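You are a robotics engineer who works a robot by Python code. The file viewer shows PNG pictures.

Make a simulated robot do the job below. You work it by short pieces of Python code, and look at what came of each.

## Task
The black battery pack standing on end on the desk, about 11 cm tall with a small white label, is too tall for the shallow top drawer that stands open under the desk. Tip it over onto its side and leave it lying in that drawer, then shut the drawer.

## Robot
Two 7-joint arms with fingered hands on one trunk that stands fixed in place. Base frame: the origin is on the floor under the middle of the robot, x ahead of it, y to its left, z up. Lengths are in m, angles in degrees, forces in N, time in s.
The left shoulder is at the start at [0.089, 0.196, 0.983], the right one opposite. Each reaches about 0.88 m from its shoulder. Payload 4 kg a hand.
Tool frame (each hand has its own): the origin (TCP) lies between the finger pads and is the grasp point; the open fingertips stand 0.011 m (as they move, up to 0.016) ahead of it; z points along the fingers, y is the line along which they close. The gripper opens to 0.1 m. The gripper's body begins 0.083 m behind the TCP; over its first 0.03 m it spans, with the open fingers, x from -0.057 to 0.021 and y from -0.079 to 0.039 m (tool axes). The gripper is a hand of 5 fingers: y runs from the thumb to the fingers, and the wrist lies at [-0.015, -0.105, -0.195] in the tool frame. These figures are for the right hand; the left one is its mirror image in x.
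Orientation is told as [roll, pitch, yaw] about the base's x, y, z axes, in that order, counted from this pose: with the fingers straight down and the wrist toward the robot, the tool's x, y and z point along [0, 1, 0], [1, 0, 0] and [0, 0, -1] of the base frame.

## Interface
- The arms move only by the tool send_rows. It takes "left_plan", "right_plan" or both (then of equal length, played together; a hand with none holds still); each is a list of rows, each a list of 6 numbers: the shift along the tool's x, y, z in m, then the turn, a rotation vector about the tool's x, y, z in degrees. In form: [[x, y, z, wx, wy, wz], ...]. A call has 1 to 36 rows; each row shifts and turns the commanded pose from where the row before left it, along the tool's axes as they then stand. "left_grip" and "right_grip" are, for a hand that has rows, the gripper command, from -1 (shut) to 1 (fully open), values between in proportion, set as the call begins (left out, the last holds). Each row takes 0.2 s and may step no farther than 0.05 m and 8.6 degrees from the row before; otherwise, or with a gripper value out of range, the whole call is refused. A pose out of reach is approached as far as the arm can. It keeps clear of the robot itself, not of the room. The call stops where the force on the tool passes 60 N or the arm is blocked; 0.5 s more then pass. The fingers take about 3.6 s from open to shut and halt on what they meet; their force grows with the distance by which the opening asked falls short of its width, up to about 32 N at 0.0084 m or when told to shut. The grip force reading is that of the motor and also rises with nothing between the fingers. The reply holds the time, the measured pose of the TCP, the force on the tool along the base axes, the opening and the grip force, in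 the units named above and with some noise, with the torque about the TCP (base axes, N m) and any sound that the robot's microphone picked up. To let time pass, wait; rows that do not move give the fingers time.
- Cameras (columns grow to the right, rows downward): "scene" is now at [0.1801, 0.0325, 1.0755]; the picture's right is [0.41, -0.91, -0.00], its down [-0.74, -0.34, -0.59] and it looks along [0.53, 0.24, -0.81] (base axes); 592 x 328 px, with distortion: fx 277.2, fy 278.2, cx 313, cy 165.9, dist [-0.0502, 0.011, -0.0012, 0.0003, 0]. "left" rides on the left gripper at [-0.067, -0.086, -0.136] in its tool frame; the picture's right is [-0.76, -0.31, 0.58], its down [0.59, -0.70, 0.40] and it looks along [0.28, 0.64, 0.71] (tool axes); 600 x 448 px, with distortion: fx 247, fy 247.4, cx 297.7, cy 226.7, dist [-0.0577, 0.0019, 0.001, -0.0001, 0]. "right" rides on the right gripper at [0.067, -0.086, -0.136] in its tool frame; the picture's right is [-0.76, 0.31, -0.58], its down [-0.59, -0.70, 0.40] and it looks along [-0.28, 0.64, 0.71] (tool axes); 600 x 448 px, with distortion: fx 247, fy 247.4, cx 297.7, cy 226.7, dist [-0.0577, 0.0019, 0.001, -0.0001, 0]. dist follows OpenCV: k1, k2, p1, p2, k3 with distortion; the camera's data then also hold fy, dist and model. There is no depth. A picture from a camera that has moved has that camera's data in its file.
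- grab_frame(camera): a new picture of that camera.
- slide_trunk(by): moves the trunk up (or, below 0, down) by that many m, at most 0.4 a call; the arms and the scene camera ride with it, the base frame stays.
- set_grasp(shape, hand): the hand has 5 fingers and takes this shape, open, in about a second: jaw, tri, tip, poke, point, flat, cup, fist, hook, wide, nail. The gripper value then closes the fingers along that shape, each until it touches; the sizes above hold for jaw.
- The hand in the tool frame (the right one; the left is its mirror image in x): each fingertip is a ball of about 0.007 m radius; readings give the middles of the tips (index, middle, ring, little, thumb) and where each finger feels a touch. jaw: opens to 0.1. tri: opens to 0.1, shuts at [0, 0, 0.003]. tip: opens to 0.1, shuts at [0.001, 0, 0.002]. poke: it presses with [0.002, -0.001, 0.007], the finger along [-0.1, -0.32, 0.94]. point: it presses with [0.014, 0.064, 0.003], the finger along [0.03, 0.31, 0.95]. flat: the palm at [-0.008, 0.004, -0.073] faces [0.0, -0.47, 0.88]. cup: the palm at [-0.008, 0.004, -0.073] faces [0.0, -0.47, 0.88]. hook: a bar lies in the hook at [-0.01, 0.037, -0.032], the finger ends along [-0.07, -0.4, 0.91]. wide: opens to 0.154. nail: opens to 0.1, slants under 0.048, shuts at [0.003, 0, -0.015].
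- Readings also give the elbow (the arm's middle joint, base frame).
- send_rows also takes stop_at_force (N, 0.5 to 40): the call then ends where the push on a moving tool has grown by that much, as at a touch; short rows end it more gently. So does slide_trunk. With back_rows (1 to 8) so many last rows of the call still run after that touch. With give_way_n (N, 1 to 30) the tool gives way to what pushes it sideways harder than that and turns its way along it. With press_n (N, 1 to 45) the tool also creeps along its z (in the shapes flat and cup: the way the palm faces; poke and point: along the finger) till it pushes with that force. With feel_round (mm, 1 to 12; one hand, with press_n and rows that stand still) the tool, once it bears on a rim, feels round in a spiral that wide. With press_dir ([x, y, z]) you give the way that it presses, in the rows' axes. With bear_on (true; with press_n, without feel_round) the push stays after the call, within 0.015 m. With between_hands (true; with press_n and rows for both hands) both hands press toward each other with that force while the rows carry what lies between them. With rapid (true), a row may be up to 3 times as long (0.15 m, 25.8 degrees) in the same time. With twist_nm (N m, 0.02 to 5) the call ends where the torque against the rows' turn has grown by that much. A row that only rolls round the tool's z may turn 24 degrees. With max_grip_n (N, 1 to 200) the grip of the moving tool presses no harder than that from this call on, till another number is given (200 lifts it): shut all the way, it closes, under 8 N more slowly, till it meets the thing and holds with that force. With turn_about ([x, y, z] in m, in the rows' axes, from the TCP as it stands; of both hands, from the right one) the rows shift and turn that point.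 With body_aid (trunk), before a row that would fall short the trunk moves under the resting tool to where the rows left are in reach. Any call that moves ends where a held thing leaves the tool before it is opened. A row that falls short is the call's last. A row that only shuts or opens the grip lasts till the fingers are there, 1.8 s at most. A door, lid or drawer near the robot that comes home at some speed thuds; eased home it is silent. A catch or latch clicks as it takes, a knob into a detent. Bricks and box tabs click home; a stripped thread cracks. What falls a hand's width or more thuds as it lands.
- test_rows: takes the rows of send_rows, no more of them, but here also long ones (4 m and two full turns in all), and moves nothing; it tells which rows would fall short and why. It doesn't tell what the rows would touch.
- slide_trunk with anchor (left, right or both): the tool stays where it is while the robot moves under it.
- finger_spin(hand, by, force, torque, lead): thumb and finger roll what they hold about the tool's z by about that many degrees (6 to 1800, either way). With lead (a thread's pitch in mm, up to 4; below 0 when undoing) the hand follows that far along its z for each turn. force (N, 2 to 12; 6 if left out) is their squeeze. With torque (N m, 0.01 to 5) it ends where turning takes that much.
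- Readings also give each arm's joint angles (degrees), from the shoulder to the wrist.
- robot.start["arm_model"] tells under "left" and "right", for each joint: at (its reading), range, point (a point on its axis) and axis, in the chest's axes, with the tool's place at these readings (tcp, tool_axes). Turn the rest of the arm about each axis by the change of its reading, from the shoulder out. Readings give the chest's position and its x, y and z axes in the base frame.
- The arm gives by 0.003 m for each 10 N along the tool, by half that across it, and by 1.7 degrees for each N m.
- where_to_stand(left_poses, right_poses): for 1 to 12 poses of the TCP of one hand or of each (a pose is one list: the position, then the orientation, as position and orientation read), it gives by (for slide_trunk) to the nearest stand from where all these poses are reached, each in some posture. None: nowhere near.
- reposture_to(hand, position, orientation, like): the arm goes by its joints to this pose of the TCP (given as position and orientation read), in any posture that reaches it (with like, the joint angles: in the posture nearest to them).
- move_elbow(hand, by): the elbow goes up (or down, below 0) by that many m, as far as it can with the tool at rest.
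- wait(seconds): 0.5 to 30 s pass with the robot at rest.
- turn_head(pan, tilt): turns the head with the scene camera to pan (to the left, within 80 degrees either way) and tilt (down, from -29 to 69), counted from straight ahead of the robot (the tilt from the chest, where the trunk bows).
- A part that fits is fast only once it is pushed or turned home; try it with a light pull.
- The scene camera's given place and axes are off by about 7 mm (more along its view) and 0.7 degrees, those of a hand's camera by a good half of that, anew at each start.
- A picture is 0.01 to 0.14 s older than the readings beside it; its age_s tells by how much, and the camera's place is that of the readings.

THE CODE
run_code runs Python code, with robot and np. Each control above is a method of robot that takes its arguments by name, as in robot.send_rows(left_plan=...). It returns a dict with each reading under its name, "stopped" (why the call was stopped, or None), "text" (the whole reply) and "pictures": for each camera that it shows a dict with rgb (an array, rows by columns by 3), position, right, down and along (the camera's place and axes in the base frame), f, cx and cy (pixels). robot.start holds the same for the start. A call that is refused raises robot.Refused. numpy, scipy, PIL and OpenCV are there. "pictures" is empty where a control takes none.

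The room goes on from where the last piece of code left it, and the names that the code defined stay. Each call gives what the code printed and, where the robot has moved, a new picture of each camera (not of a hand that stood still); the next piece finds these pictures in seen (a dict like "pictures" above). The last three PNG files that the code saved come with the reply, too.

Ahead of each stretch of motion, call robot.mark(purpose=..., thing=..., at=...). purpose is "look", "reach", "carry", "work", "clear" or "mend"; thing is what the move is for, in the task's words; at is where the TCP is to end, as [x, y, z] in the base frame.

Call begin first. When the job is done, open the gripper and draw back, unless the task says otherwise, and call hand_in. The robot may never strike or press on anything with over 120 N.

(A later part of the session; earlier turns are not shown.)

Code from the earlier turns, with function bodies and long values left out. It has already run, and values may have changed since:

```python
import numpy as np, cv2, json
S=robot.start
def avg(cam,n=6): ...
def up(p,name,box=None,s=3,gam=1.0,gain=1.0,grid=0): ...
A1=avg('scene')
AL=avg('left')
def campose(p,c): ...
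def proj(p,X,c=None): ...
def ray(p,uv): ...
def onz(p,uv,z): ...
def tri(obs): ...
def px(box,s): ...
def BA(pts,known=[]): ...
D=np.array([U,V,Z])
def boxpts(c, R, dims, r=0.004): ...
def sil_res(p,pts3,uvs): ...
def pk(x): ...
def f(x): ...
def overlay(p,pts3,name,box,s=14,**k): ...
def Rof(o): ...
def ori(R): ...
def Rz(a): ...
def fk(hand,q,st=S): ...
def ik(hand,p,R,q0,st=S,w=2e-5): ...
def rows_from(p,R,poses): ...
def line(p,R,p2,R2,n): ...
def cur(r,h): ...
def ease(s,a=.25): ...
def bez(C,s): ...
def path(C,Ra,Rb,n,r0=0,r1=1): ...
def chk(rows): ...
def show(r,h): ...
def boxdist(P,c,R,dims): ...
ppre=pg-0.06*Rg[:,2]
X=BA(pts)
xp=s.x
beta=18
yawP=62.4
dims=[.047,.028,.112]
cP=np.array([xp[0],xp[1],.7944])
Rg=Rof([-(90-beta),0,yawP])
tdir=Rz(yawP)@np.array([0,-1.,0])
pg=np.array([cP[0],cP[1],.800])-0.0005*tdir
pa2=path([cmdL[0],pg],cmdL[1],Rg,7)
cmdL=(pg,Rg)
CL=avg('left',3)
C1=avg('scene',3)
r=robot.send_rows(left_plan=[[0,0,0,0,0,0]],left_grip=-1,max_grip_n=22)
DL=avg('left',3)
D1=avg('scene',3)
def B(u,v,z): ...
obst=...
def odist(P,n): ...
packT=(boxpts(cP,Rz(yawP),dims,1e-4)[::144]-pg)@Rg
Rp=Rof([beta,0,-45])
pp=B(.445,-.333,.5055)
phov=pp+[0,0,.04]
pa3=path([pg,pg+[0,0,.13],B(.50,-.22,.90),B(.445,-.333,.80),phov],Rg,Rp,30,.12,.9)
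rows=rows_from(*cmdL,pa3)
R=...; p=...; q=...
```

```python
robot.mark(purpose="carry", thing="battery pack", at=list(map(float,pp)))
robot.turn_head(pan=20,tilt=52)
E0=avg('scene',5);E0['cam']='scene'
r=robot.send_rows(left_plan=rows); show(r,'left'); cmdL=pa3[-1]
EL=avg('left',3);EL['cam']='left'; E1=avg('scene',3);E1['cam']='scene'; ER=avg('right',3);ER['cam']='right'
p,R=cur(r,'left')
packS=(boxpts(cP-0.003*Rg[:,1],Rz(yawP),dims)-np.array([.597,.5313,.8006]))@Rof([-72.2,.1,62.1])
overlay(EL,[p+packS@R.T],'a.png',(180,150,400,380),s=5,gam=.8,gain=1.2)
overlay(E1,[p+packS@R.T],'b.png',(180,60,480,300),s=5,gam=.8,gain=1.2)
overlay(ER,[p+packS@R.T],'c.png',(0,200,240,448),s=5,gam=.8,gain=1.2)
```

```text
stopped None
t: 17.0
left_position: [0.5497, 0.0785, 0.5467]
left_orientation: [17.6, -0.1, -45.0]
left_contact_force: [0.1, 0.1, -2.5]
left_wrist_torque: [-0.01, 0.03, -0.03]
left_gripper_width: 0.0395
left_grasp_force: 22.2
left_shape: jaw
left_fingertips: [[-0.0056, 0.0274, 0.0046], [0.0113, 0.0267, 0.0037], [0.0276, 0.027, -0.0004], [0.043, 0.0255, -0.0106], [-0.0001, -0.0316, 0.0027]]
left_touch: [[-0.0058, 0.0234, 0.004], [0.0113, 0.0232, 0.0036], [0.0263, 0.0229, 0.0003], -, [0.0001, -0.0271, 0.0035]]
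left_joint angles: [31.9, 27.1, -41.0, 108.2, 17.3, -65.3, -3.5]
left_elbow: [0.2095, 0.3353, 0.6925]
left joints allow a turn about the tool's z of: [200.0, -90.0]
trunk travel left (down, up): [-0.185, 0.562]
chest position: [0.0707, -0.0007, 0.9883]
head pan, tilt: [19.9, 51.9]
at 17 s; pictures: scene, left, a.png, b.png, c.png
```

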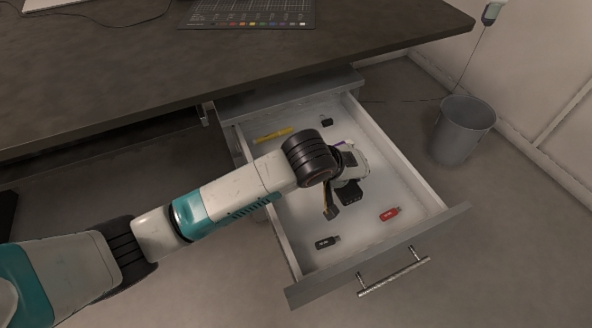

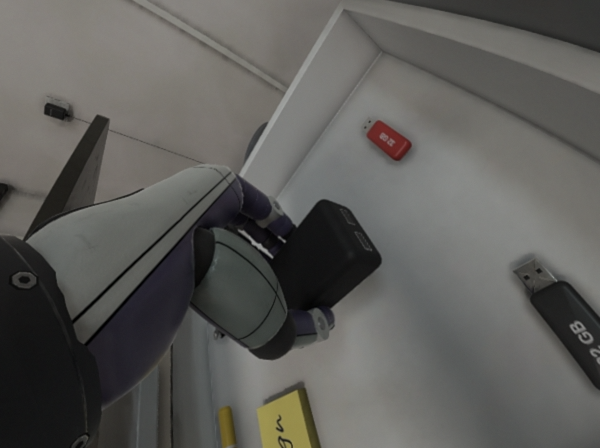

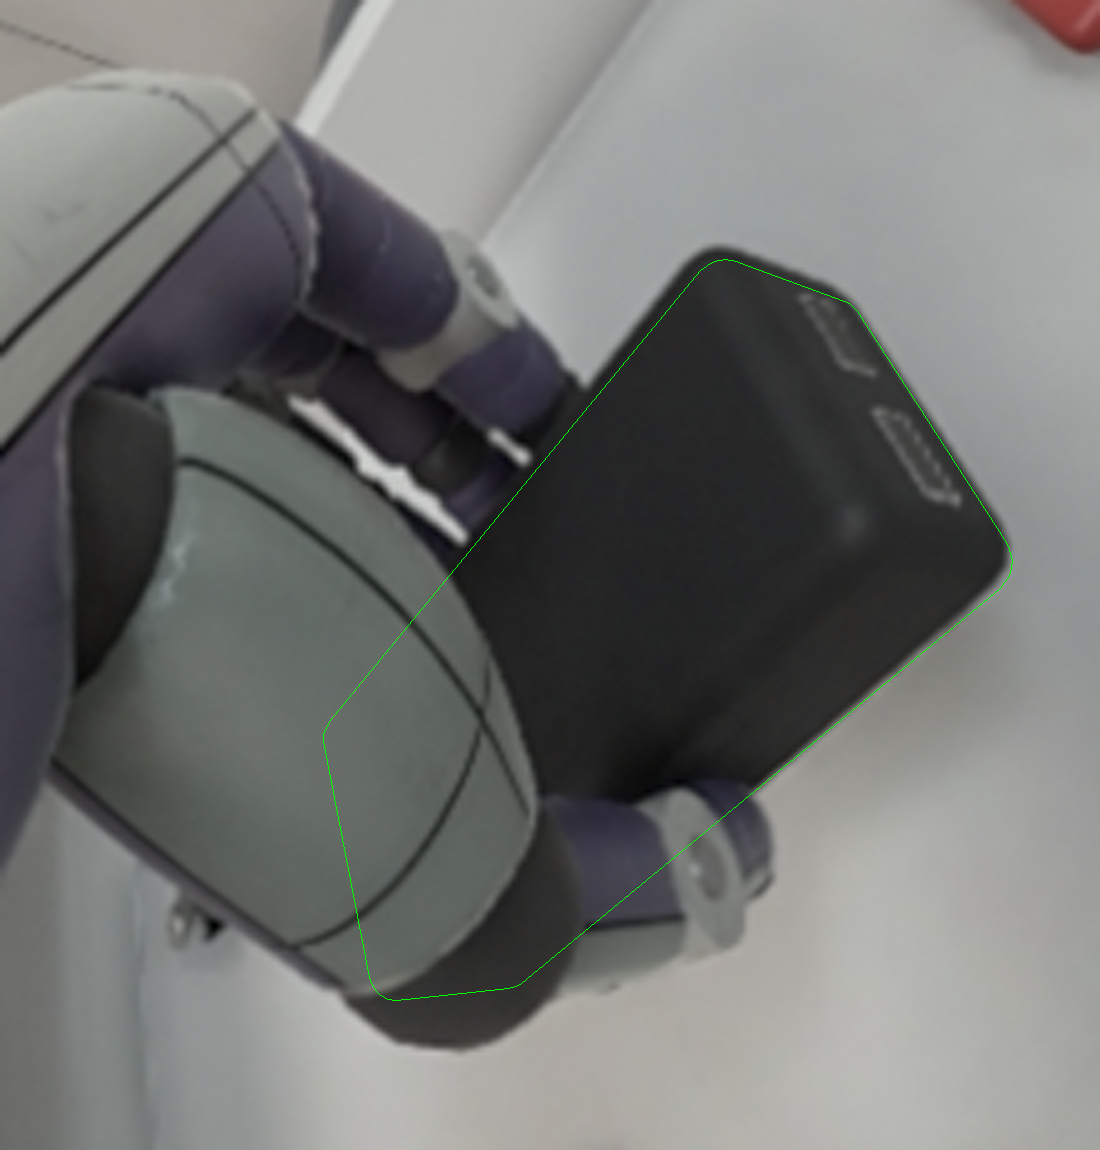

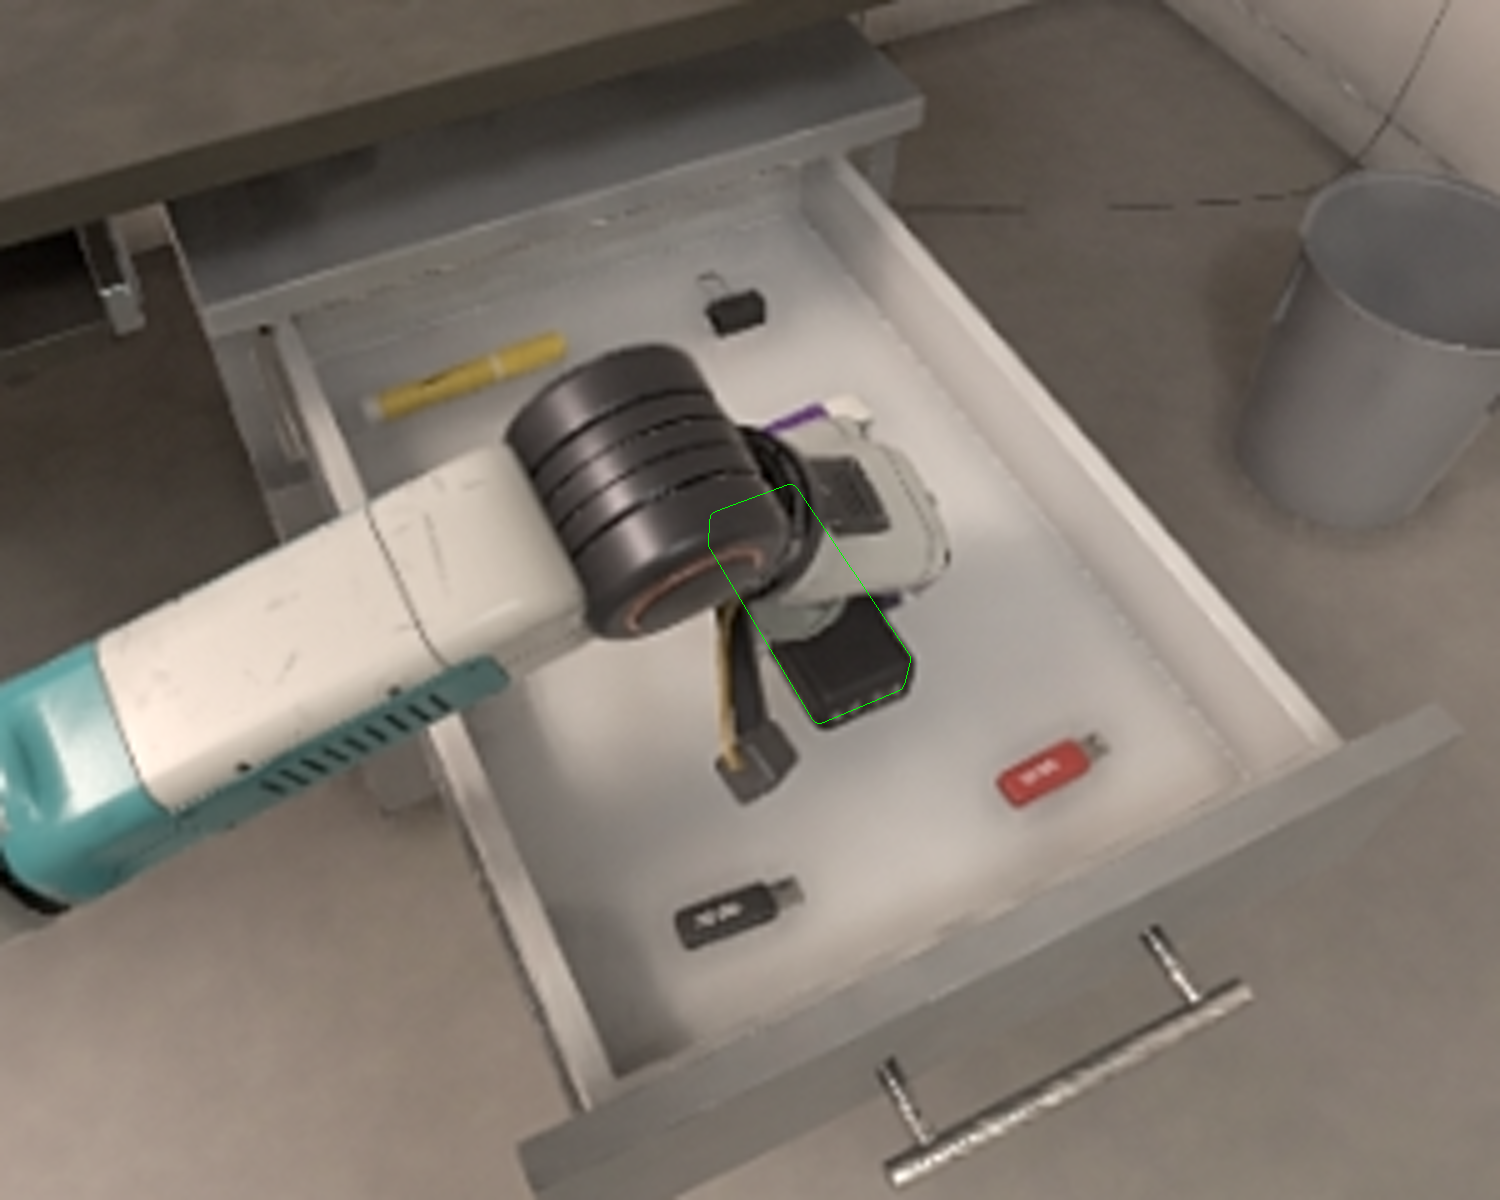

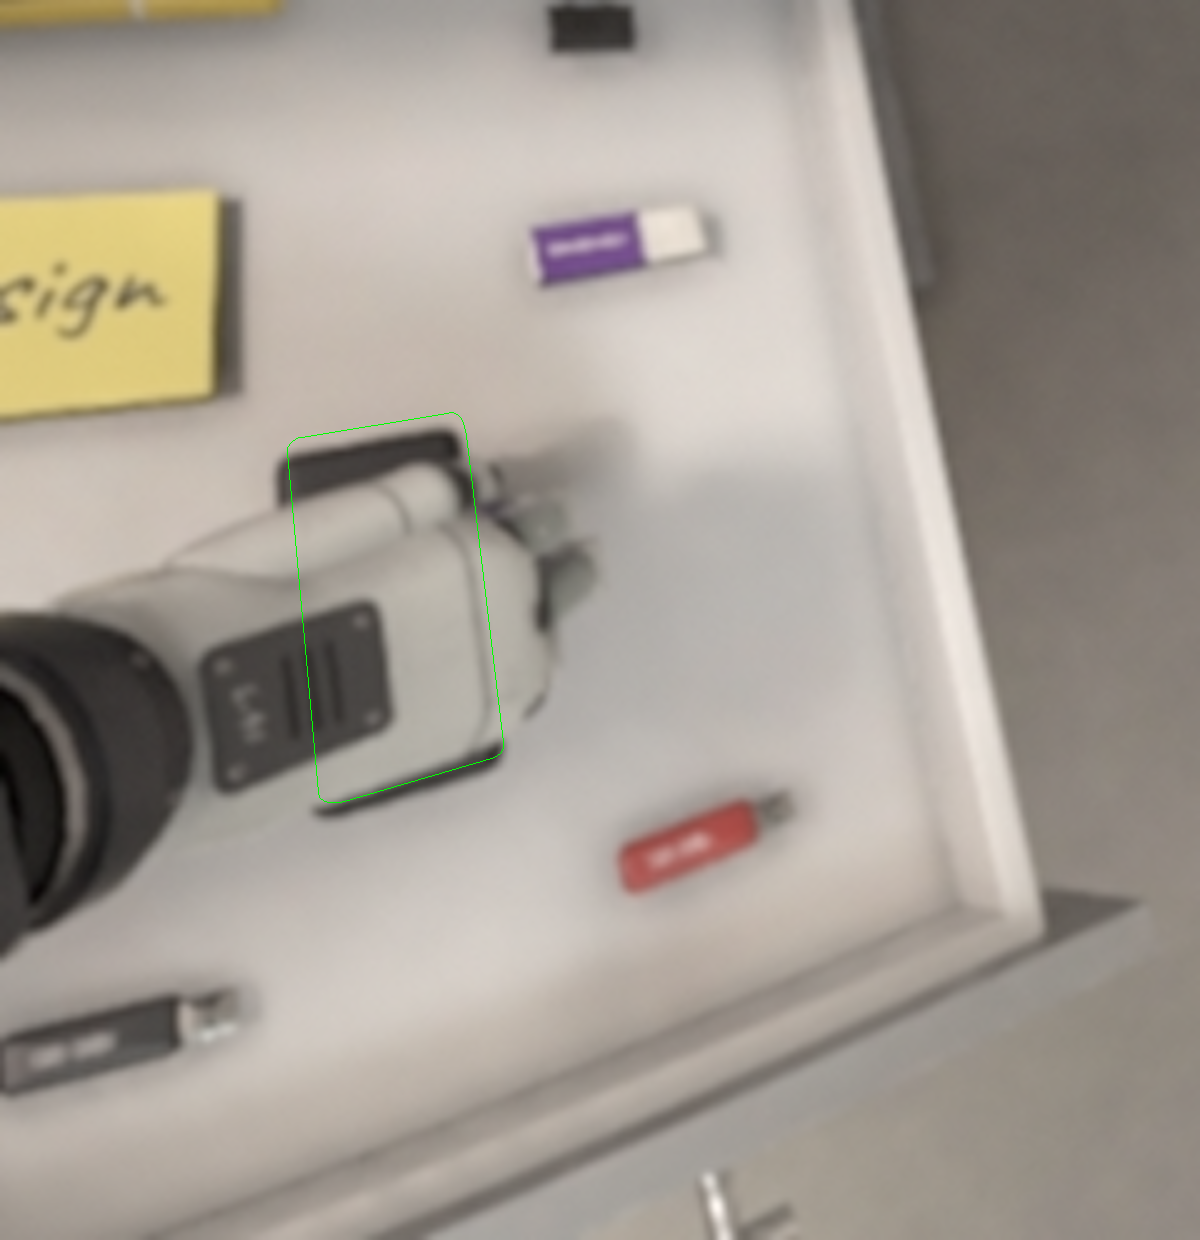

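```python
def lin_rows(R,dirn,steps): return [list(map(float,np.r_[R.T@(np.array(dirn)*s),0,0,0])) for s in steps]
robot.mark(purpose="carry", thing="battery pack", at=list(map(float,pp)))
r=robot.send_rows(left_plan=lin_rows(cmdL[1],[0,0,-1],[.005]*6+[.004,.003]+[.002]*8),stop_at_force=3); show(r,'left')
```

```text
stopped stopped in row 13 (left hand): the force on the tool changed by as much as was asked; the commanded pose now lies on the row's line, as far along as the tool got
t: 20.0
left_position: [0.5491, 0.0783, 0.507]
left_orientation: [17.6, -0.2, -45.0]
left_contact_force: [0.2, -0.6, -0.1]
left_wrist_torque: [0.03, -0.07, -0.04]
left_gripper_width: 0.0395
left_grasp_force: 22.3
left_shape: jaw
left_fingertips: [[-0.0056, 0.0274, 0.0046], [0.012, 0.0276, 0.0043], [0.028, 0.0279, 0.0], [0.043, 0.0255, -0.0106], [0.0009, -0.0319, 0.0027]]
left_touch: [[-0.0068, 0.0226, 0.0042], [0.0112, 0.0231, 0.0041], [0.0277, 0.0225, 0.0006], -, [0.0011, -0.0275, 0.0032]]
left_joint angles: [30.0, 26.0, -42.0, 102.4, 15.2, -58.8, -4.1]
left_elbow: [0.2024, 0.3275, 0.6862]
left joints allow a turn about the tool's z of: [200.0, -80.0]
trunk travel left (down, up): [-0.185, 0.562]
chest position: [0.0706, -0.0008, 0.9883]
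head pan, tilt: [19.9, 51.9]
stopped in row 13 (left hand): the force on the tool changed by as much as was asked; the commanded pose now lies on the row's line, as far along as the tool got
at 20 s; pictures: scene, left
```

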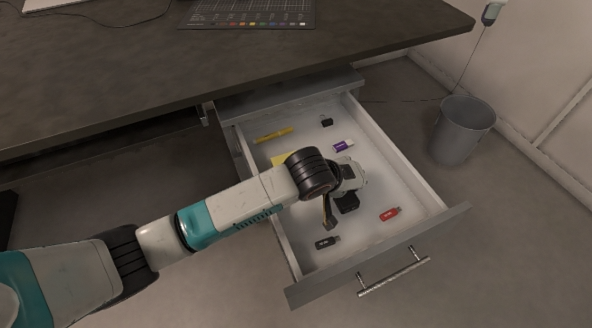

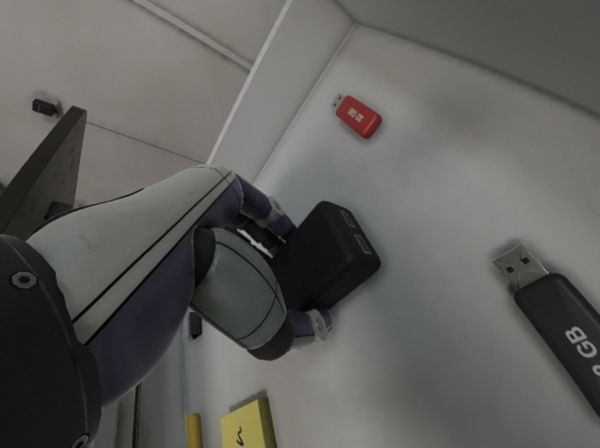

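```python
r_set=r
pR,RR=cur(r,'right'); tipR=np.array(r['right_fingertips'])[1]; print(pR,tipR)
for pit,yw in [(-25,45),(-32,45),(-40,45)]:
    Rq=Rof([0,pit,yw]); T=lambda u:B(u,-.325,.553)-Rq@tipR
    pth=line(pR,RR,T(.21),Rq,8)+line(T(.21),Rq,T(.705),Rq,8)
    q=np.array(r['right_joint angles']); print(pit,yw)
    for i,(p,R) in enumerate(pth):
        q,e=ik('right',p,R,q,r); J=fk('right',q,r)[2]
        if i in(1,3,5,7,11,15): print(i,np.round(q),round(e,4),J[3],J[5])
    print(robot.test_rows(right_plan=rows_from(pR,RR,pth))['text'])
up(E0,'a.png',box=(270,190,490,320),s=7,gam=0.8,gain=1.2,grid=20)
```

```text
[ 0.6135 -0.0562  0.9388] [-0.0106  0.0568  0.0046]
-25 45
1 [  69.   32.  -44.  128.   40. -103.   52.] 0.0 [ 0.3514 -0.3626  0.8332] [ 0.4245 -0.1152  1.0195]
3 [ 47.  48. -46. 142.  28. -79.  49.] 0.0 [ 0.2414 -0.4379  0.7899] [ 0.348  -0.1601  0.9028]
5 [ 22.  62. -51. 142.   4. -45.  49.] 0.0 [ 0.135  -0.4879  0.8049] [ 0.2792 -0.2049  0.7845]
7 [ -6.  59. -40. 128. -23. -14.  52.] 0.0 [ 0.0463 -0.4822  0.7956] [ 0.2179 -0.2479  0.6655]
11 [ 38.  30. -66. 103.   3. -30.  37.] 0.0 [ 0.2317 -0.3442  0.7068] [ 0.3929 -0.0729  0.6654]
15 [ 68. -11. -83.  35.  28.  -8.  32.] 0.0 [ 0.3604 -0.1027  0.793 ] [0.5679 0.1021 0.6654]
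right hand would fall short: row 14, 15, 16 (row 14: the arm would meet the other arm; short by 0.005 m and 0.0 degrees; another posture of the arm reaches the last pose; with body_aid the robot looks for a place from which the rows are in reach)
right fingertips at the last pose, as now bent (base frame): [[0.713, 0.277, 0.557], [0.727, 0.268, 0.554], [0.738, 0.254, 0.558], [0.74, 0.235, 0.575], [0.645, 0.202, 0.507]]
-32 45
1 [  68.   33.  -44.  129.   38. -101.   52.] 0.0 [ 0.3471 -0.3662  0.8297] [ 0.4199 -0.1171  1.0139]
3 [ 44.  50. -47. 143.  23. -74.  50.] 0.0 [ 0.2284 -0.4443  0.7882] [ 0.3404 -0.1644  0.8902]
5 [ 16.  62. -48. 140.  -6. -38.  55.] 0.0 [ 0.1173 -0.488   0.8015] [ 0.2702 -0.2114  0.7639]
7 [-16.  51. -29. 122. -29.  -1.  51.] 0.0 [ 0.0012 -0.4546  0.7729] [ 0.2094 -0.2564  0.6364]
11 [ 33.  29. -63. 100.  -9. -20.  44.] 0.0 [ 0.2097 -0.3408  0.6948] [ 0.3844 -0.0814  0.6364]
15 [ 61. -13. -70.  31.  -1.   0.  45.] 0.0 [ 0.3404 -0.0935  0.7718] [0.5594 0.0936 0.6364]
right hand would fall short: row 15, 16 (row 15: the arm would meet the other arm; short by 0.065 m and 0.0 degrees; the last pose is in reach with the trunk moved by -0.05 m; with body_aid the robot looks for a place from which the rows are in reach)
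right fingertips at the last pose, as now bent (base frame): [[0.713, 0.277, 0.556], [0.727, 0.268, 0.554], [0.738, 0.254, 0.557], [0.738, 0.233, 0.573], [0.65, 0.206, 0.494]]
-40 45
1 [  67.   34.  -44.  130.   37. -100.   53.] 0.0 [ 0.3421 -0.37    0.8258] [ 0.415  -0.119   1.0074]
3 [ 41.  51. -47. 143.  17. -69.  53.] 0.0 [ 0.2144 -0.4501  0.7862] [ 0.3325 -0.1683  0.8753]
5 [  8.  59. -43. 137. -17. -30.  61.] 0.0 [ 0.0929 -0.482   0.7903] [ 0.2618 -0.2171  0.7394]
7 [-21.  41. -20. 116. -31.  14.  47.] 0.0 [-0.0367 -0.4134  0.7475] [ 0.2029 -0.2629  0.6018]
11 [ 25.  25. -54.  95. -25.  -8.  51.] 0.0 [ 0.1733 -0.3208  0.6735] [ 0.3779 -0.0879  0.6018]
15 [ 59. -22. -40.  11. -17.  20.  30.] 0.0016 [ 0.3294 -0.0502  0.785 ] [0.5517 0.0869 0.603 ]
right hand would fall short: row 15, 16 (row 15: the arm would meet the other arm; short by 0.065 m and 0.0 degrees; the last pose is in reach with the trunk moved by -0.1 m; with body_aid the robot looks for a place from which the rows are in reach)
right fingertips at the last pose, as now bent (base frame): [[0.712, 0.277, 0.556], [0.727, 0.268, 0.554], [0.737, 0.254, 0.557], [0.736, 0.231, 0.57], [0.656, 0.213, 0.481]]
at 20 s; pictures: scene, a.png
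```

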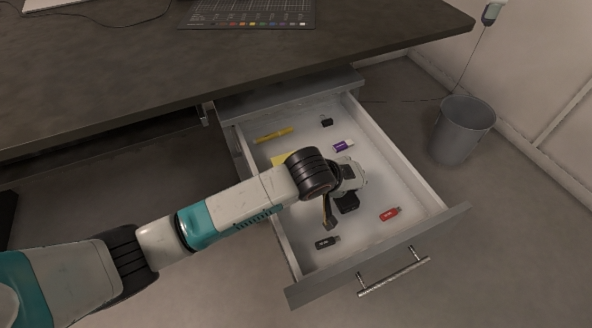

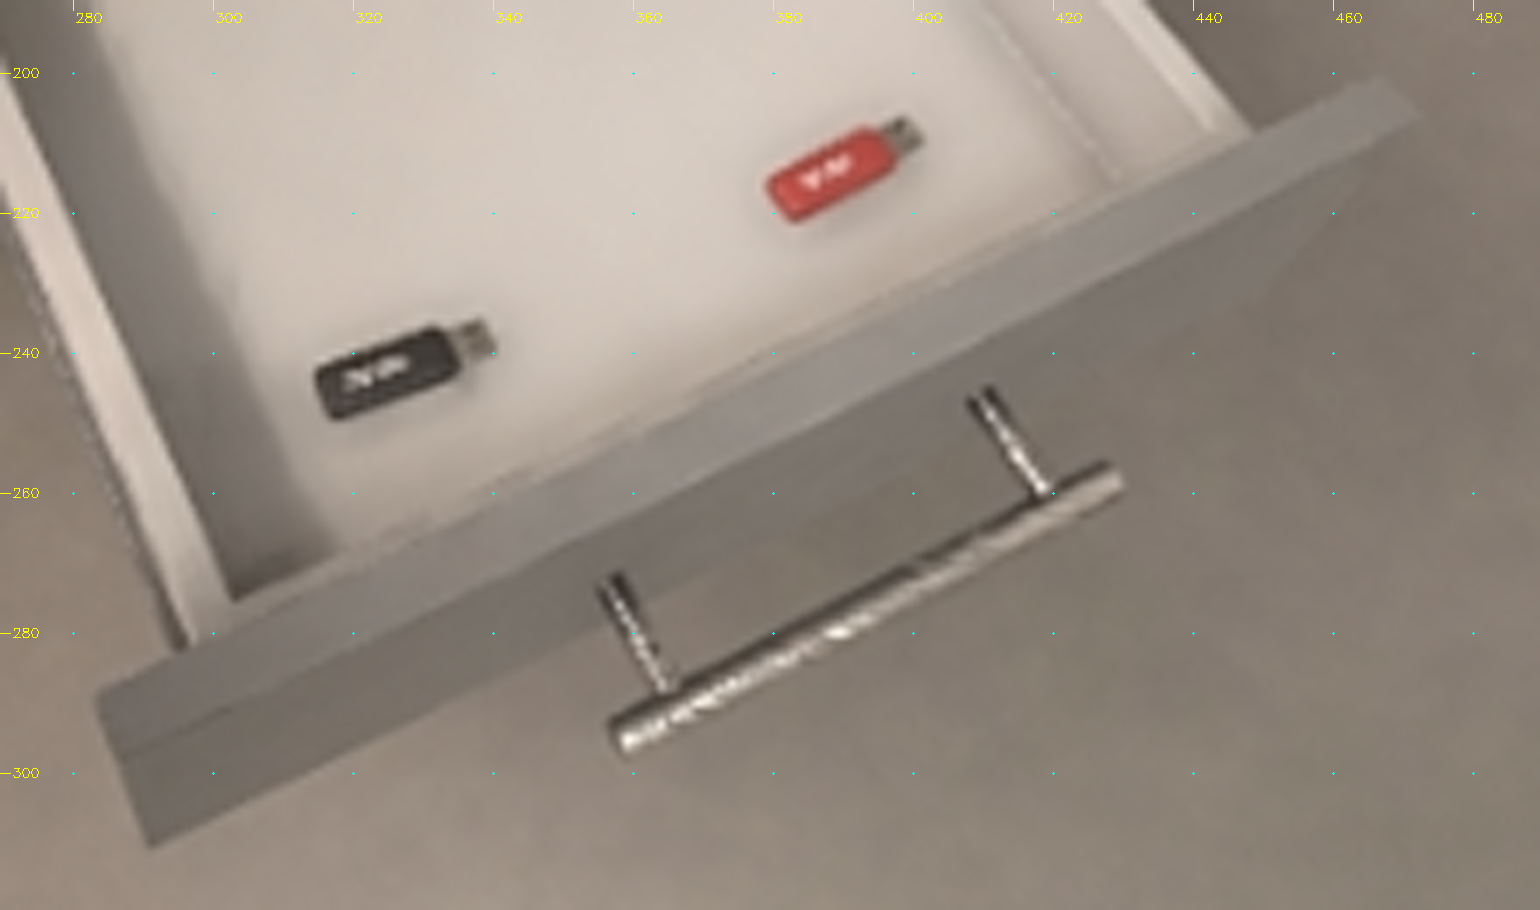

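```python
cmdL=(np.r_[phov[:2],r['left_position'][2]-.001],Rp)
Rrest=Rof([5,-20,-15]); prest=B(.50,-.04,.65)
n=24
paL=path([cmdL[0],cmdL[0]+[0,0,.13],B(.46,-.25,.66),prest],Rp,Rrest,18,.25,1); paL+= [paL[-1]]*(n-18)
Rq=Rof([0,-26,45]); T=lambda u,v=-.328,z=.553:B(u,v,z)-Rq@tipR
paR=path([pR,T(.30,-.50,.82),T(.19,-.36,.64),T(.225)],RR,Rq,n,0,.9)
rowsL=rows_from(*cmdL,paL); rowsR=rows_from(pR,RR,paR); chk(rowsL); chk(rowsR)
obst['handle']=([.212,-.415,.513],[.256,-.245,.528]); obst['pack']=([.39,-.357,.49],[.51,-.305,.521])
for h,pa_ in [('left',paL[:18]),('right',paR)]:
    q=np.array(r[h+'_joint angles']); tp=np.array(S[h+'_fingertips']); cam=np.array([.067 if h=='right' else -.067,-.086,-.136])
    for i,(p,R) in enumerate(pa_):
        q,e=ik(h,p,R,q,r); J=fk(h,q,r)[2]; fa=np.linspace(J[3],J[5],10)
        if i%2: print(h,i,D@p,np.round(q),'tips %.3f arm %.3f cam %.3f'%(min(odist(p+tp@R.T,n) for n in obst),min(odist(fa,n) for n in obst),min(odist(p+R@cam,n) for n in obst)))
ext=rows_from(*paR[-1],line(T(.225),Rq,T(.71),Rq,12))
print(robot.test_rows(left_plan=rowsL+[[0]*6]*12,right_plan=rowsR+ext)['text'])
```

```text
n 24 max step 0.02843993319385715 max turn 3.361793890736991
n 24 max step 0.02849566054705459 max turn 2.9780070562821352
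left 1 [ 0.4451 -0.3327  0.5186] [ 30.  27. -42. 104.  16. -61.  -4.] tips 0.029 arm 0.152 cam 0.082
left 3 [ 0.446  -0.3276  0.5561] [ 32.  28. -40. 110.  18. -66.  -4.] tips 0.042 arm 0.180 cam 0.109
left 5 [ 0.4507 -0.3021  0.6051] [ 32.  32. -37. 119.  22. -73.  -2.] tips 0.083 arm 0.219 cam 0.152
left 7 [ 0.4594 -0.2549  0.6347] [ 25.  39. -30. 129.  24. -72.   3.] tips 0.083 arm 0.222 cam 0.178
left 9 [ 0.4696 -0.2005  0.6473] [ 12.  47. -19. 136.  25. -66.   9.] tips 0.085 arm 0.229 cam 0.189
left 11 [ 0.4801 -0.1447  0.6516] [ -7.  52.  -2. 140.  26. -55.  13.] tips 0.098 arm 0.226 cam 0.200
left 13 [ 0.4906 -0.0896  0.6517] [-27.  50.  16. 141.  30. -44.  11.] tips 0.086 arm 0.221 cam 0.221
left 15 [ 0.4976 -0.0524  0.6506] [-37.  45.  25. 140.  35. -36.   9.] tips 0.077 arm 0.220 cam 0.237
left 17 [ 0.5  -0.04  0.65] [-40.  43.  28. 140.  36. -33.   8.] tips 0.074 arm 0.220 cam 0.243
right 1 [ 0.3872 -0.4742  0.9322] [  87.   21.  -43.  105.   43. -114.   51.] tips 0.275 arm 0.381 cam 0.417
right 3 [ 0.367  -0.4748  0.9122] [  83.   25.  -42.  112.   44. -111.   49.] tips 0.277 arm 0.376 cam 0.421
right 5 [ 0.3344 -0.4717  0.8778] [  74.   33.  -39.  122.   45. -104.   47.] tips 0.283 arm 0.382 cam 0.430
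right 7 [ 0.2977 -0.4623  0.8352] [ 63.  41. -36. 132.  45. -95.  45.] tips 0.247 arm 0.396 cam 0.383
right 9 [ 0.264  -0.4476  0.7917] [ 50.  50. -33. 139.  42. -82.  42.] tips 0.204 arm 0.398 cam 0.340
right 11 [ 0.2337 -0.4287  0.7473] [ 35.  59. -31. 144.  37. -66.  41.] tips 0.169 arm 0.373 cam 0.304
right 13 [ 0.2072 -0.4064  0.7021] [ 25.  70. -38. 144.  26. -46.  45.] tips 0.138 arm 0.345 cam 0.276
right 15 [ 0.1853 -0.3815  0.6558] [ 12.  72. -39. 143.   7. -34.  50.] tips 0.096 arm 0.326 cam 0.258
right 17 [ 0.17   -0.3548  0.6079] [  0.  69. -37. 138.  -7. -23.  51.] tips 0.059 arm 0.306 cam 0.241
right 19 [ 0.1654 -0.3326  0.5662] [ -5.  63. -38. 132. -14. -16.  48.] tips 0.038 arm 0.282 cam 0.220
right 21 [ 0.1691 -0.3207  0.5407] [ -5.  58. -40. 128. -16. -14.  46.] tips 0.033 arm 0.264 cam 0.204
right 23 [ 0.1719 -0.3174  0.5322] [ -4.  57. -41. 126. -17. -13.  46.] tips 0.025 arm 0.257 cam 0.198
right hand would fall short: row 13, 14, 15, 16, 36 (row 13: joint 4 at its end (1 is at the shoulder); short by 0.029 m and 3.0 degrees; another posture of the arm reaches the last pose; with body_aid the robot looks for a place from which the rows are in reach)
left fingertips at the last pose, as now bent (base frame): [[0.406, 0.313, 0.654], [0.41, 0.329, 0.656], [0.413, 0.345, 0.661], [0.41, 0.361, 0.672], [0.353, 0.334, 0.636]]
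right fingertips at the last pose, as now bent (base frame): [[0.718, 0.279, 0.557], [0.733, 0.269, 0.555], [0.743, 0.256, 0.558], [0.745, 0.236, 0.575], [0.651, 0.204, 0.505]]
at 20 s; pictures: scene
```

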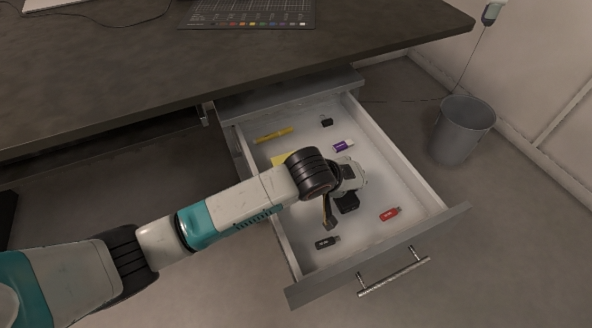

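```python
Rrest=Rof([10,-18,-35]); prest=B(.49,-.08,.65)
paL=path([cmdL[0],cmdL[0]+[0,0,.13],B(.46,-.25,.66),prest],Rp,Rrest,16,.25,1); paL+= [paL[-1]]*(n-16)
rowsL=rows_from(*cmdL,paL); chk(rowsL)
for pit,yw,v in [(-26,45,-.328),(-26,38,-.328),(-26,38,-.30),(-22,38,-.31),(-29,36,-.31)]:
    Rq=Rof([0,pit,yw]); T=lambda u,v=v,z=.555:B(u,v,z)-Rq@tipR
    paR=path([pR,T(.40,-.52,.76),T(.20,-.40,.66),T(.225)],RR,Rq,n,0.1,1); rowsR=rows_from(pR,RR,paR)
    us=[.4,.6,.68,.69,.70,.705,.71,.715,.72,.725,.73,.74]
    ext=rows_from(*paR[-1],[(T(u),Rq) for u in us])
    print(pit,yw,v,robot.test_rows(left_plan=rowsL+[[0]*6]*12,right_plan=rowsR+ext)['text'].split('\n')[0])
print(dict(zip(range(25,37),us)))
print(robot.where_to_stand(right_poses=[list(map(float,np.r_[T(u),ori(Rq)])) for u in (.225,.72)])['text'])
up(A1,'a.png',box=(310,205,370,310),s=12,gam=.8,gain=1.6,grid=10)
up(E0,'b.png',box=(205,105,285,230),s=10,gam=.8,gain=1.6,grid=10)
up(AL,'c.png',box=(385,240,455,315),s=14,gam=.8,gain=1.6,grid=10)
```

```text
n 24 max step 0.028715742195285218 max turn 2.2374219663300026
-26 45 -0.328 right hand would fall short: row 35, 36 (row 35: joint 2 at its end (1 is at the shoulder); short by 0.005 m and 0.0 degrees; the last pose is in reach with the trunk moved by -0.1 m; with body_aid the robot looks for a place from which the rows are in reach)
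-26 38 -0.328 right hand would fall short: row 36 (row 36: joint 2 at its end (1 is at the shoulder); short by 0.011 m and 0.0 degrees; the last pose is in reach with the trunk moved by -0.1 m; with body_aid the robot looks for a place from which the rows are in reach)
-26 38 -0.3 right hand would fall short: row 36 (row 36: joint 2 at its end (1 is at the shoulder); short by 0.008 m and 0.0 degrees; the last pose is in reach with the trunk moved by -0.1 m; with body_aid the robot looks for a place from which the rows are in reach)
-22 38 -0.31 right hand would fall short: row 36 (row 36: joint 2 at its end (1 is at the shoulder); short by 0.009 m and 0.0 degrees; the last pose is in reach with the trunk moved by -0.1 m; with body_aid the robot looks for a place from which the rows are in reach)
-29 36 -0.31 right hand would fall short: row 36 (row 36: joint 2 at its end (1 is at the shoulder); short by 0.011 m and 0.0 degrees; the last pose is in reach with the trunk moved by -0.1 m; with body_aid the robot looks for a place from which the rows are in reach)
{25: 0.4, 26: 0.6, 27: 0.68, 28: 0.69, 29: 0.7, 30: 0.705, 31: 0.71, 32: 0.715, 33: 0.72, 34: 0.725, 35: 0.73, 36: 0.74}
by: None
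at 20 s; pictures: scene, a.png, b.png, c.png
```

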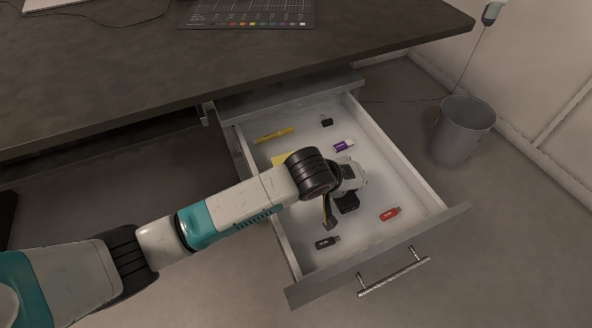

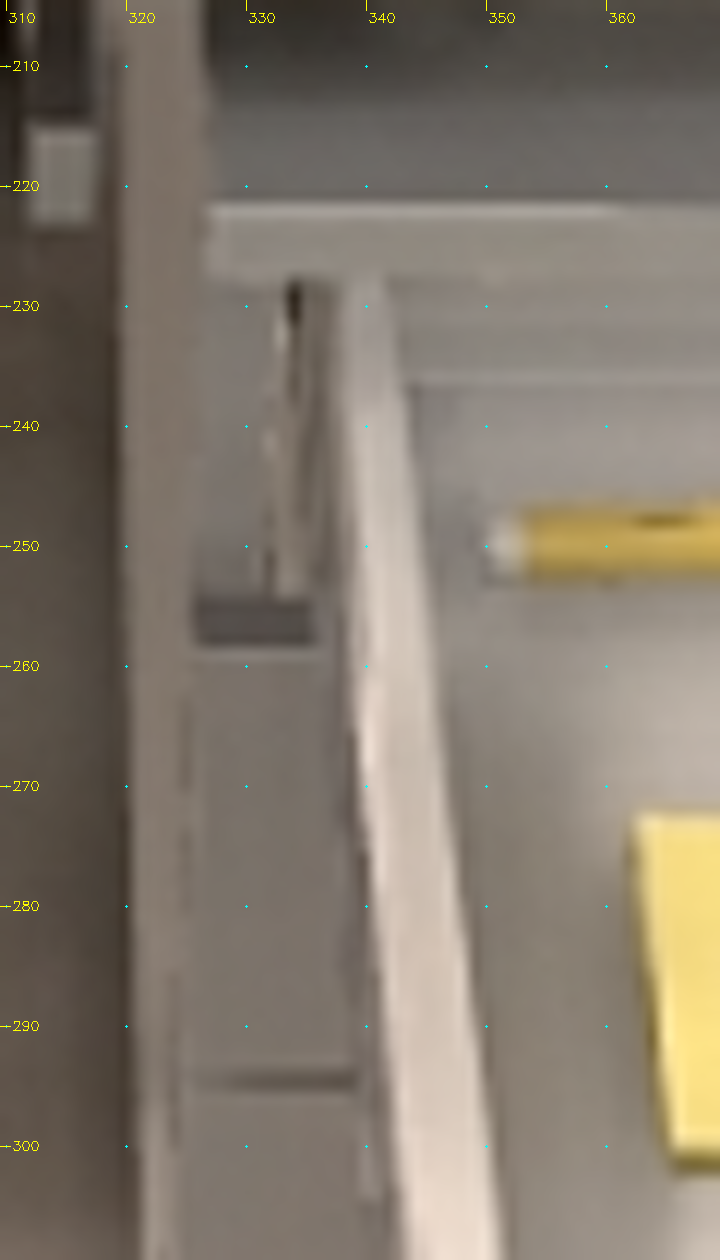

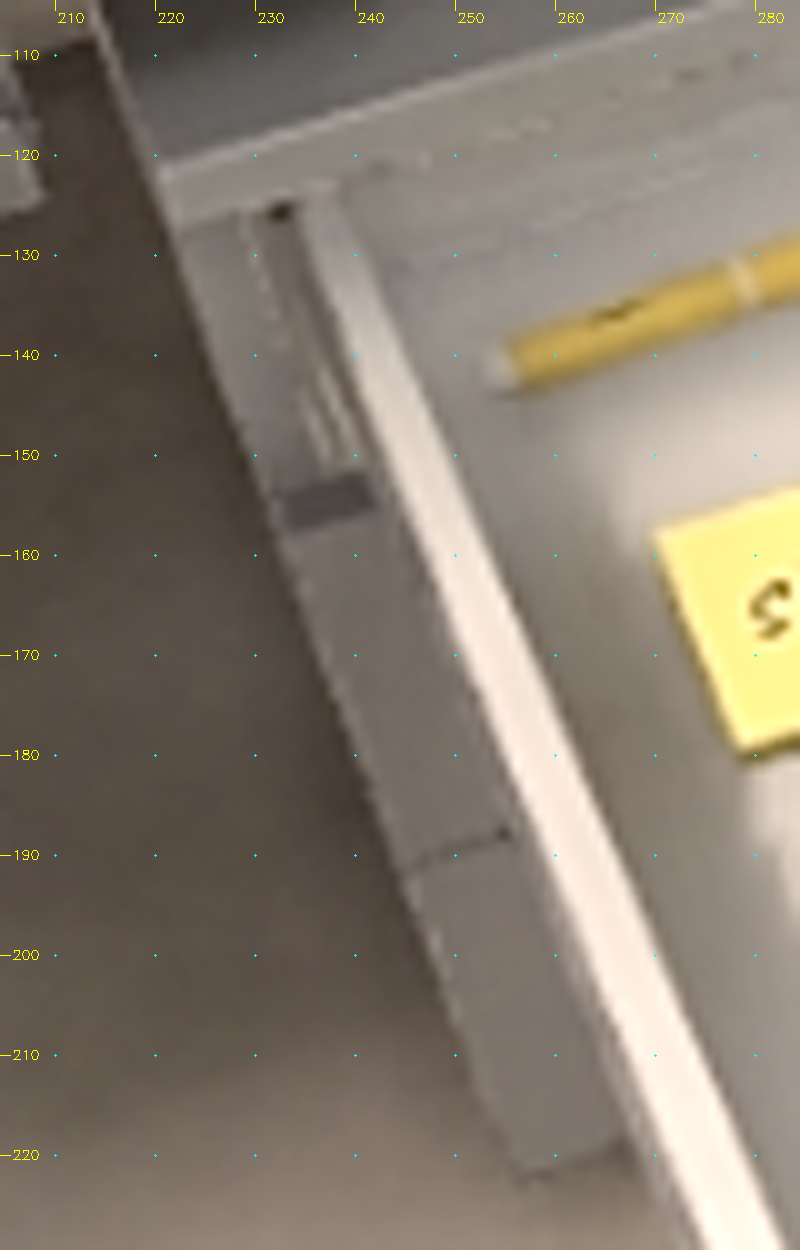

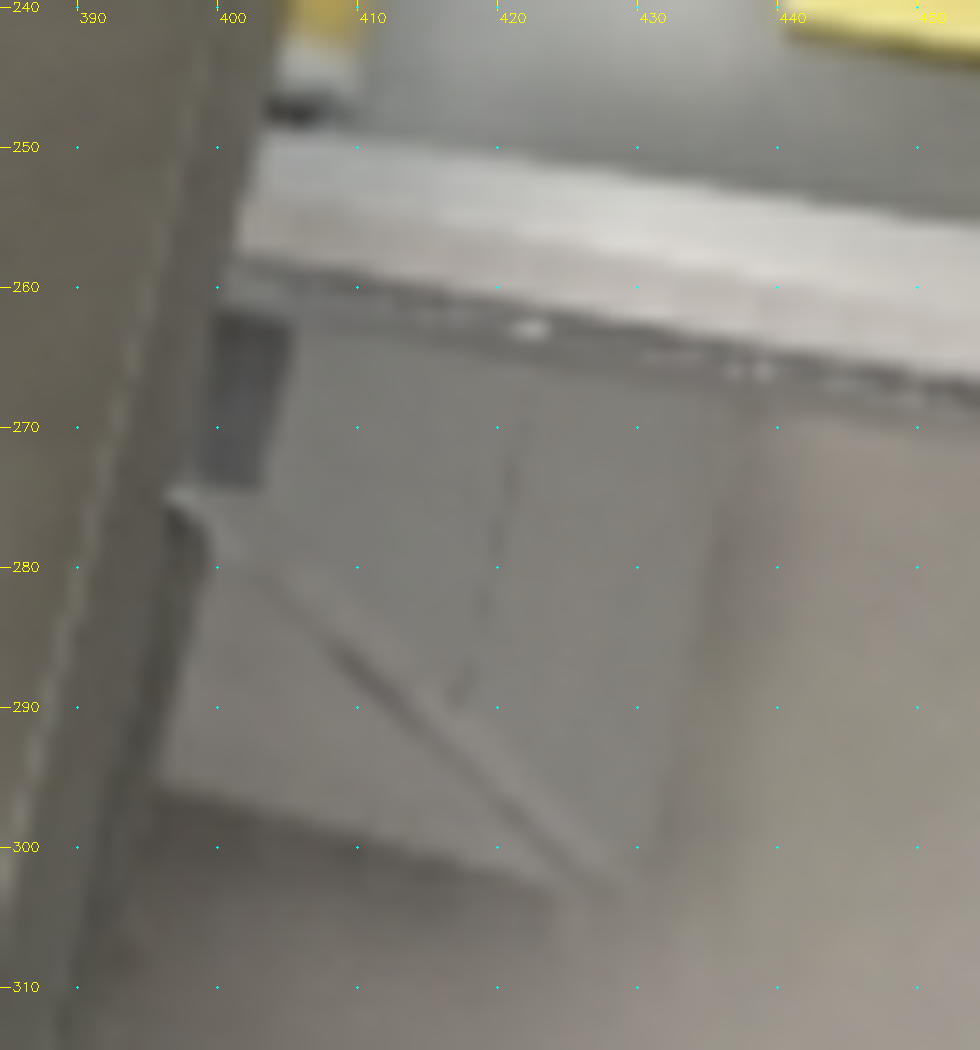

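```python
print('2nd drawer front corner',D@tri([(A1,px((310,205),12)(192,645)),(E0,px((205,105),10)(287,532)),(AL,px((385,240),14)(260,492))]), 'cab',D@X['cab_r'])
Rq=Rof([0,-26,40]); T=lambda u,v=-.328,z=.555:B(u,v,z)-Rq@tipR
paR=path([pR,T(.40,-.52,.76),T(.20,-.40,.66),T(.225)],RR,Rq,n,0.1,1); rowsR=rows_from(pR,RR,paR); chk(rowsR)
tp=np.array(S['right_fingertips'])
print([round(min(odist(p+tp@R.T,k) for k in obst),3) for p,R in paR])
robot.mark(purpose="clear", thing="battery pack", at=list(map(float,prest)))
r=robot.send_rows(left_plan=[[0]*6],left_grip=0.45); show(r,'left')
```

```text
2nd drawer front corner [ 0.6995 -0.1221  0.4559] cab [ 0.702  -0.5409  0.5959]
n 24 max step 0.028430904797366995 max turn 2.73436430829153
[np.float64(0.274), np.float64(0.27), np.float64(0.264), np.float64(0.258), np.float64(0.252), np.float64(0.247), np.float64(0.248), np.float64(0.225), np.float64(0.199), np.float64(0.175), np.float64(0.153), np.float64(0.134), np.float64(0.119), np.float64(0.109), np.float64(0.095), np.float64(0.077), np.float64(0.059), np.float64(0.044), np.float64(0.035), np.float64(0.032), np.float64(0.032), np.float64(0.031), np.float64(0.029), np.float64(0.027)]
stopped None
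t: 21.6
left_position: [0.5487, 0.0781, 0.5069]
left_orientation: [17.6, -0.1, -45.0]
left_contact_force: [0.1, 0.5, 0.8]
left_mean force: [0.1, 0.15, -0.12]
left_wrist_torque: [0.0, -0.02, -0.02]
left_gripper_width: 0.0726
left_grasp_force: 0.1
left_shape: jaw
left_fingertips: [[-0.0057, 0.0428, 0.0024], [0.0113, 0.0441, 0.004], [0.028, 0.0446, 0.0011], [0.0422, 0.043, -0.0169], [-0.0001, -0.0442, 0.0031]]
left_joint angles: [29.9, 26.0, -42.1, 102.5, 15.1, -58.9, -4.0]
left_elbow: [0.2008, 0.3276, 0.685]
left joints allow a turn about the tool's z of: [200.0, -80.0]
trunk travel left (down, up): [-0.185, 0.562]
chest position: [0.0705, -0.0008, 0.9883]
head pan, tilt: [19.9, 51.9]
at 22 s; pictures: scene, left
```

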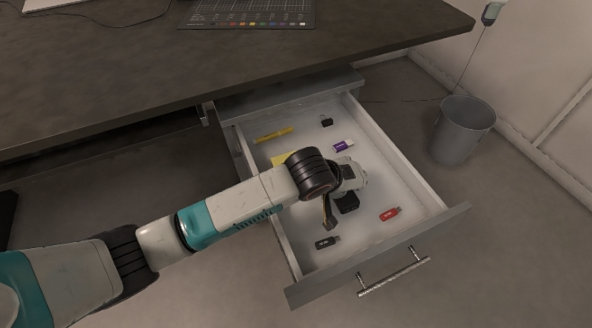

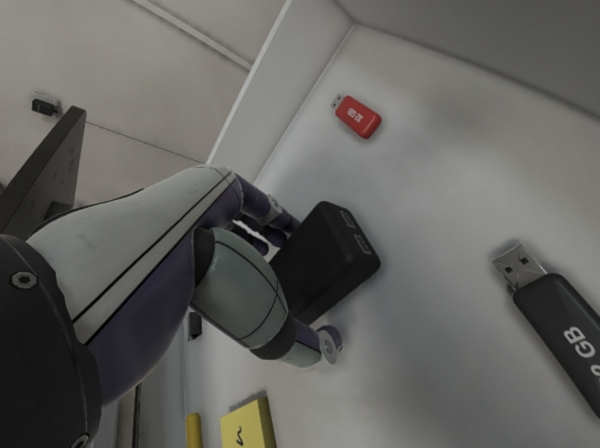

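```python
robot.mark(purpose="clear", thing="battery pack", at=list(map(float,prest)))
r=robot.send_rows(left_plan=rowsL[:16],left_grip=1); show(r,'left'); cmdL=paL[-1]
assert r['stopped'] is None
FR=avg('right',3);FR['cam']='right'; F1=avg('scene',3);F1['cam']='scene'
ext=rows_from(*paR[-1],line(T(.225),Rq,T(.715),Rq,12))
t=robot.test_rows(right_plan=rowsR+ext)['text']; print(t)
up(F1,'a.png',box=(180,60,480,320),s=5,gam=.8,gain=1.2)
if t.startswith('every row'):
    robot.mark(purpose="reach", thing="drawer", at=list(map(float,T(.225))))
    r=robot.send_rows(right_plan=rowsR); show(r,'right'); cmdR=paR[-1]
    p,R=cur(r,'right'); print((p+np.array(r['right_fingertips'])@R.T)@D.T)
```

```text
stopped None
t: 25.3
left_position: [0.4017, 0.2898, 0.6501]
left_orientation: [9.8, -17.8, -35.3]
left_contact_force: [0.6, 0.6, -0.6]
left_wrist_torque: [-0.01, 0.03, 0.01]
left_gripper_width: 0.0997
left_grasp_force: 0.0
left_shape: jaw
left_fingertips: [[-0.0065, 0.0554, -0.0002], [0.0113, 0.0577, 0.004], [0.0283, 0.0582, 0.001], [0.0426, 0.0532, -0.0199], [0.0004, -0.0579, 0.0027]]
left_joint angles: [-41.1, 61.8, 24.4, 136.7, 44.1, -25.4, 1.0]
left_elbow: [-0.0193, 0.5053, 0.8739]
left joints allow a turn about the tool's z of: [10.0, -30.0]
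trunk travel left (down, up): [-0.185, 0.562]
chest position: [0.0705, -0.0007, 0.9883]
head pan, tilt: [19.9, 51.9]
every row is in reach
right fingertips at the last pose, as now bent (base frame): [[0.723, 0.284, 0.559], [0.737, 0.273, 0.556], [0.746, 0.259, 0.56], [0.746, 0.239, 0.577], [0.65, 0.215, 0.507]]
stopped None
t: 30.3
right_position: [0.3417, -0.0987, 0.5346]
right_orientation: [-0.2, -25.8, 39.8]
right_contact_force: [0.5, -0.2, 0.8]
right_wrist_torque: [0.02, 0.0, 0.01]
right_gripper_width: 0.0998
right_grasp_force: 0.0
right_shape: jaw
right_fingertips: [[0.0059, 0.0556, 0.0004], [-0.0106, 0.0568, 0.0046], [-0.0287, 0.0567, 0.0002], [-0.0433, 0.0533, -0.0213], [-0.0004, -0.0587, 0.003]]
right_joint angles: [7.7, 61.6, -58.7, 128.4, -44.5, -25.8, 78.2]
right_elbow: [0.0838, -0.4854, 0.7971]
right joints allow a turn about the tool's z of: [150.0, -270.0]
trunk travel left (down, up): [-0.185, 0.562]
chest position: [0.0705, -0.0008, 0.988]
head pan, tilt: [19.9, 51.9]
[[ 0.2224 -0.3101  0.5584]
 [ 0.2238 -0.3268  0.5552]
 [ 0.2201 -0.3446  0.5592]
 [ 0.2064 -0.358   0.5771]
 [ 0.1205 -0.3071  0.5064]]
at 30 s; pictures: scene, right, left, a.png
```

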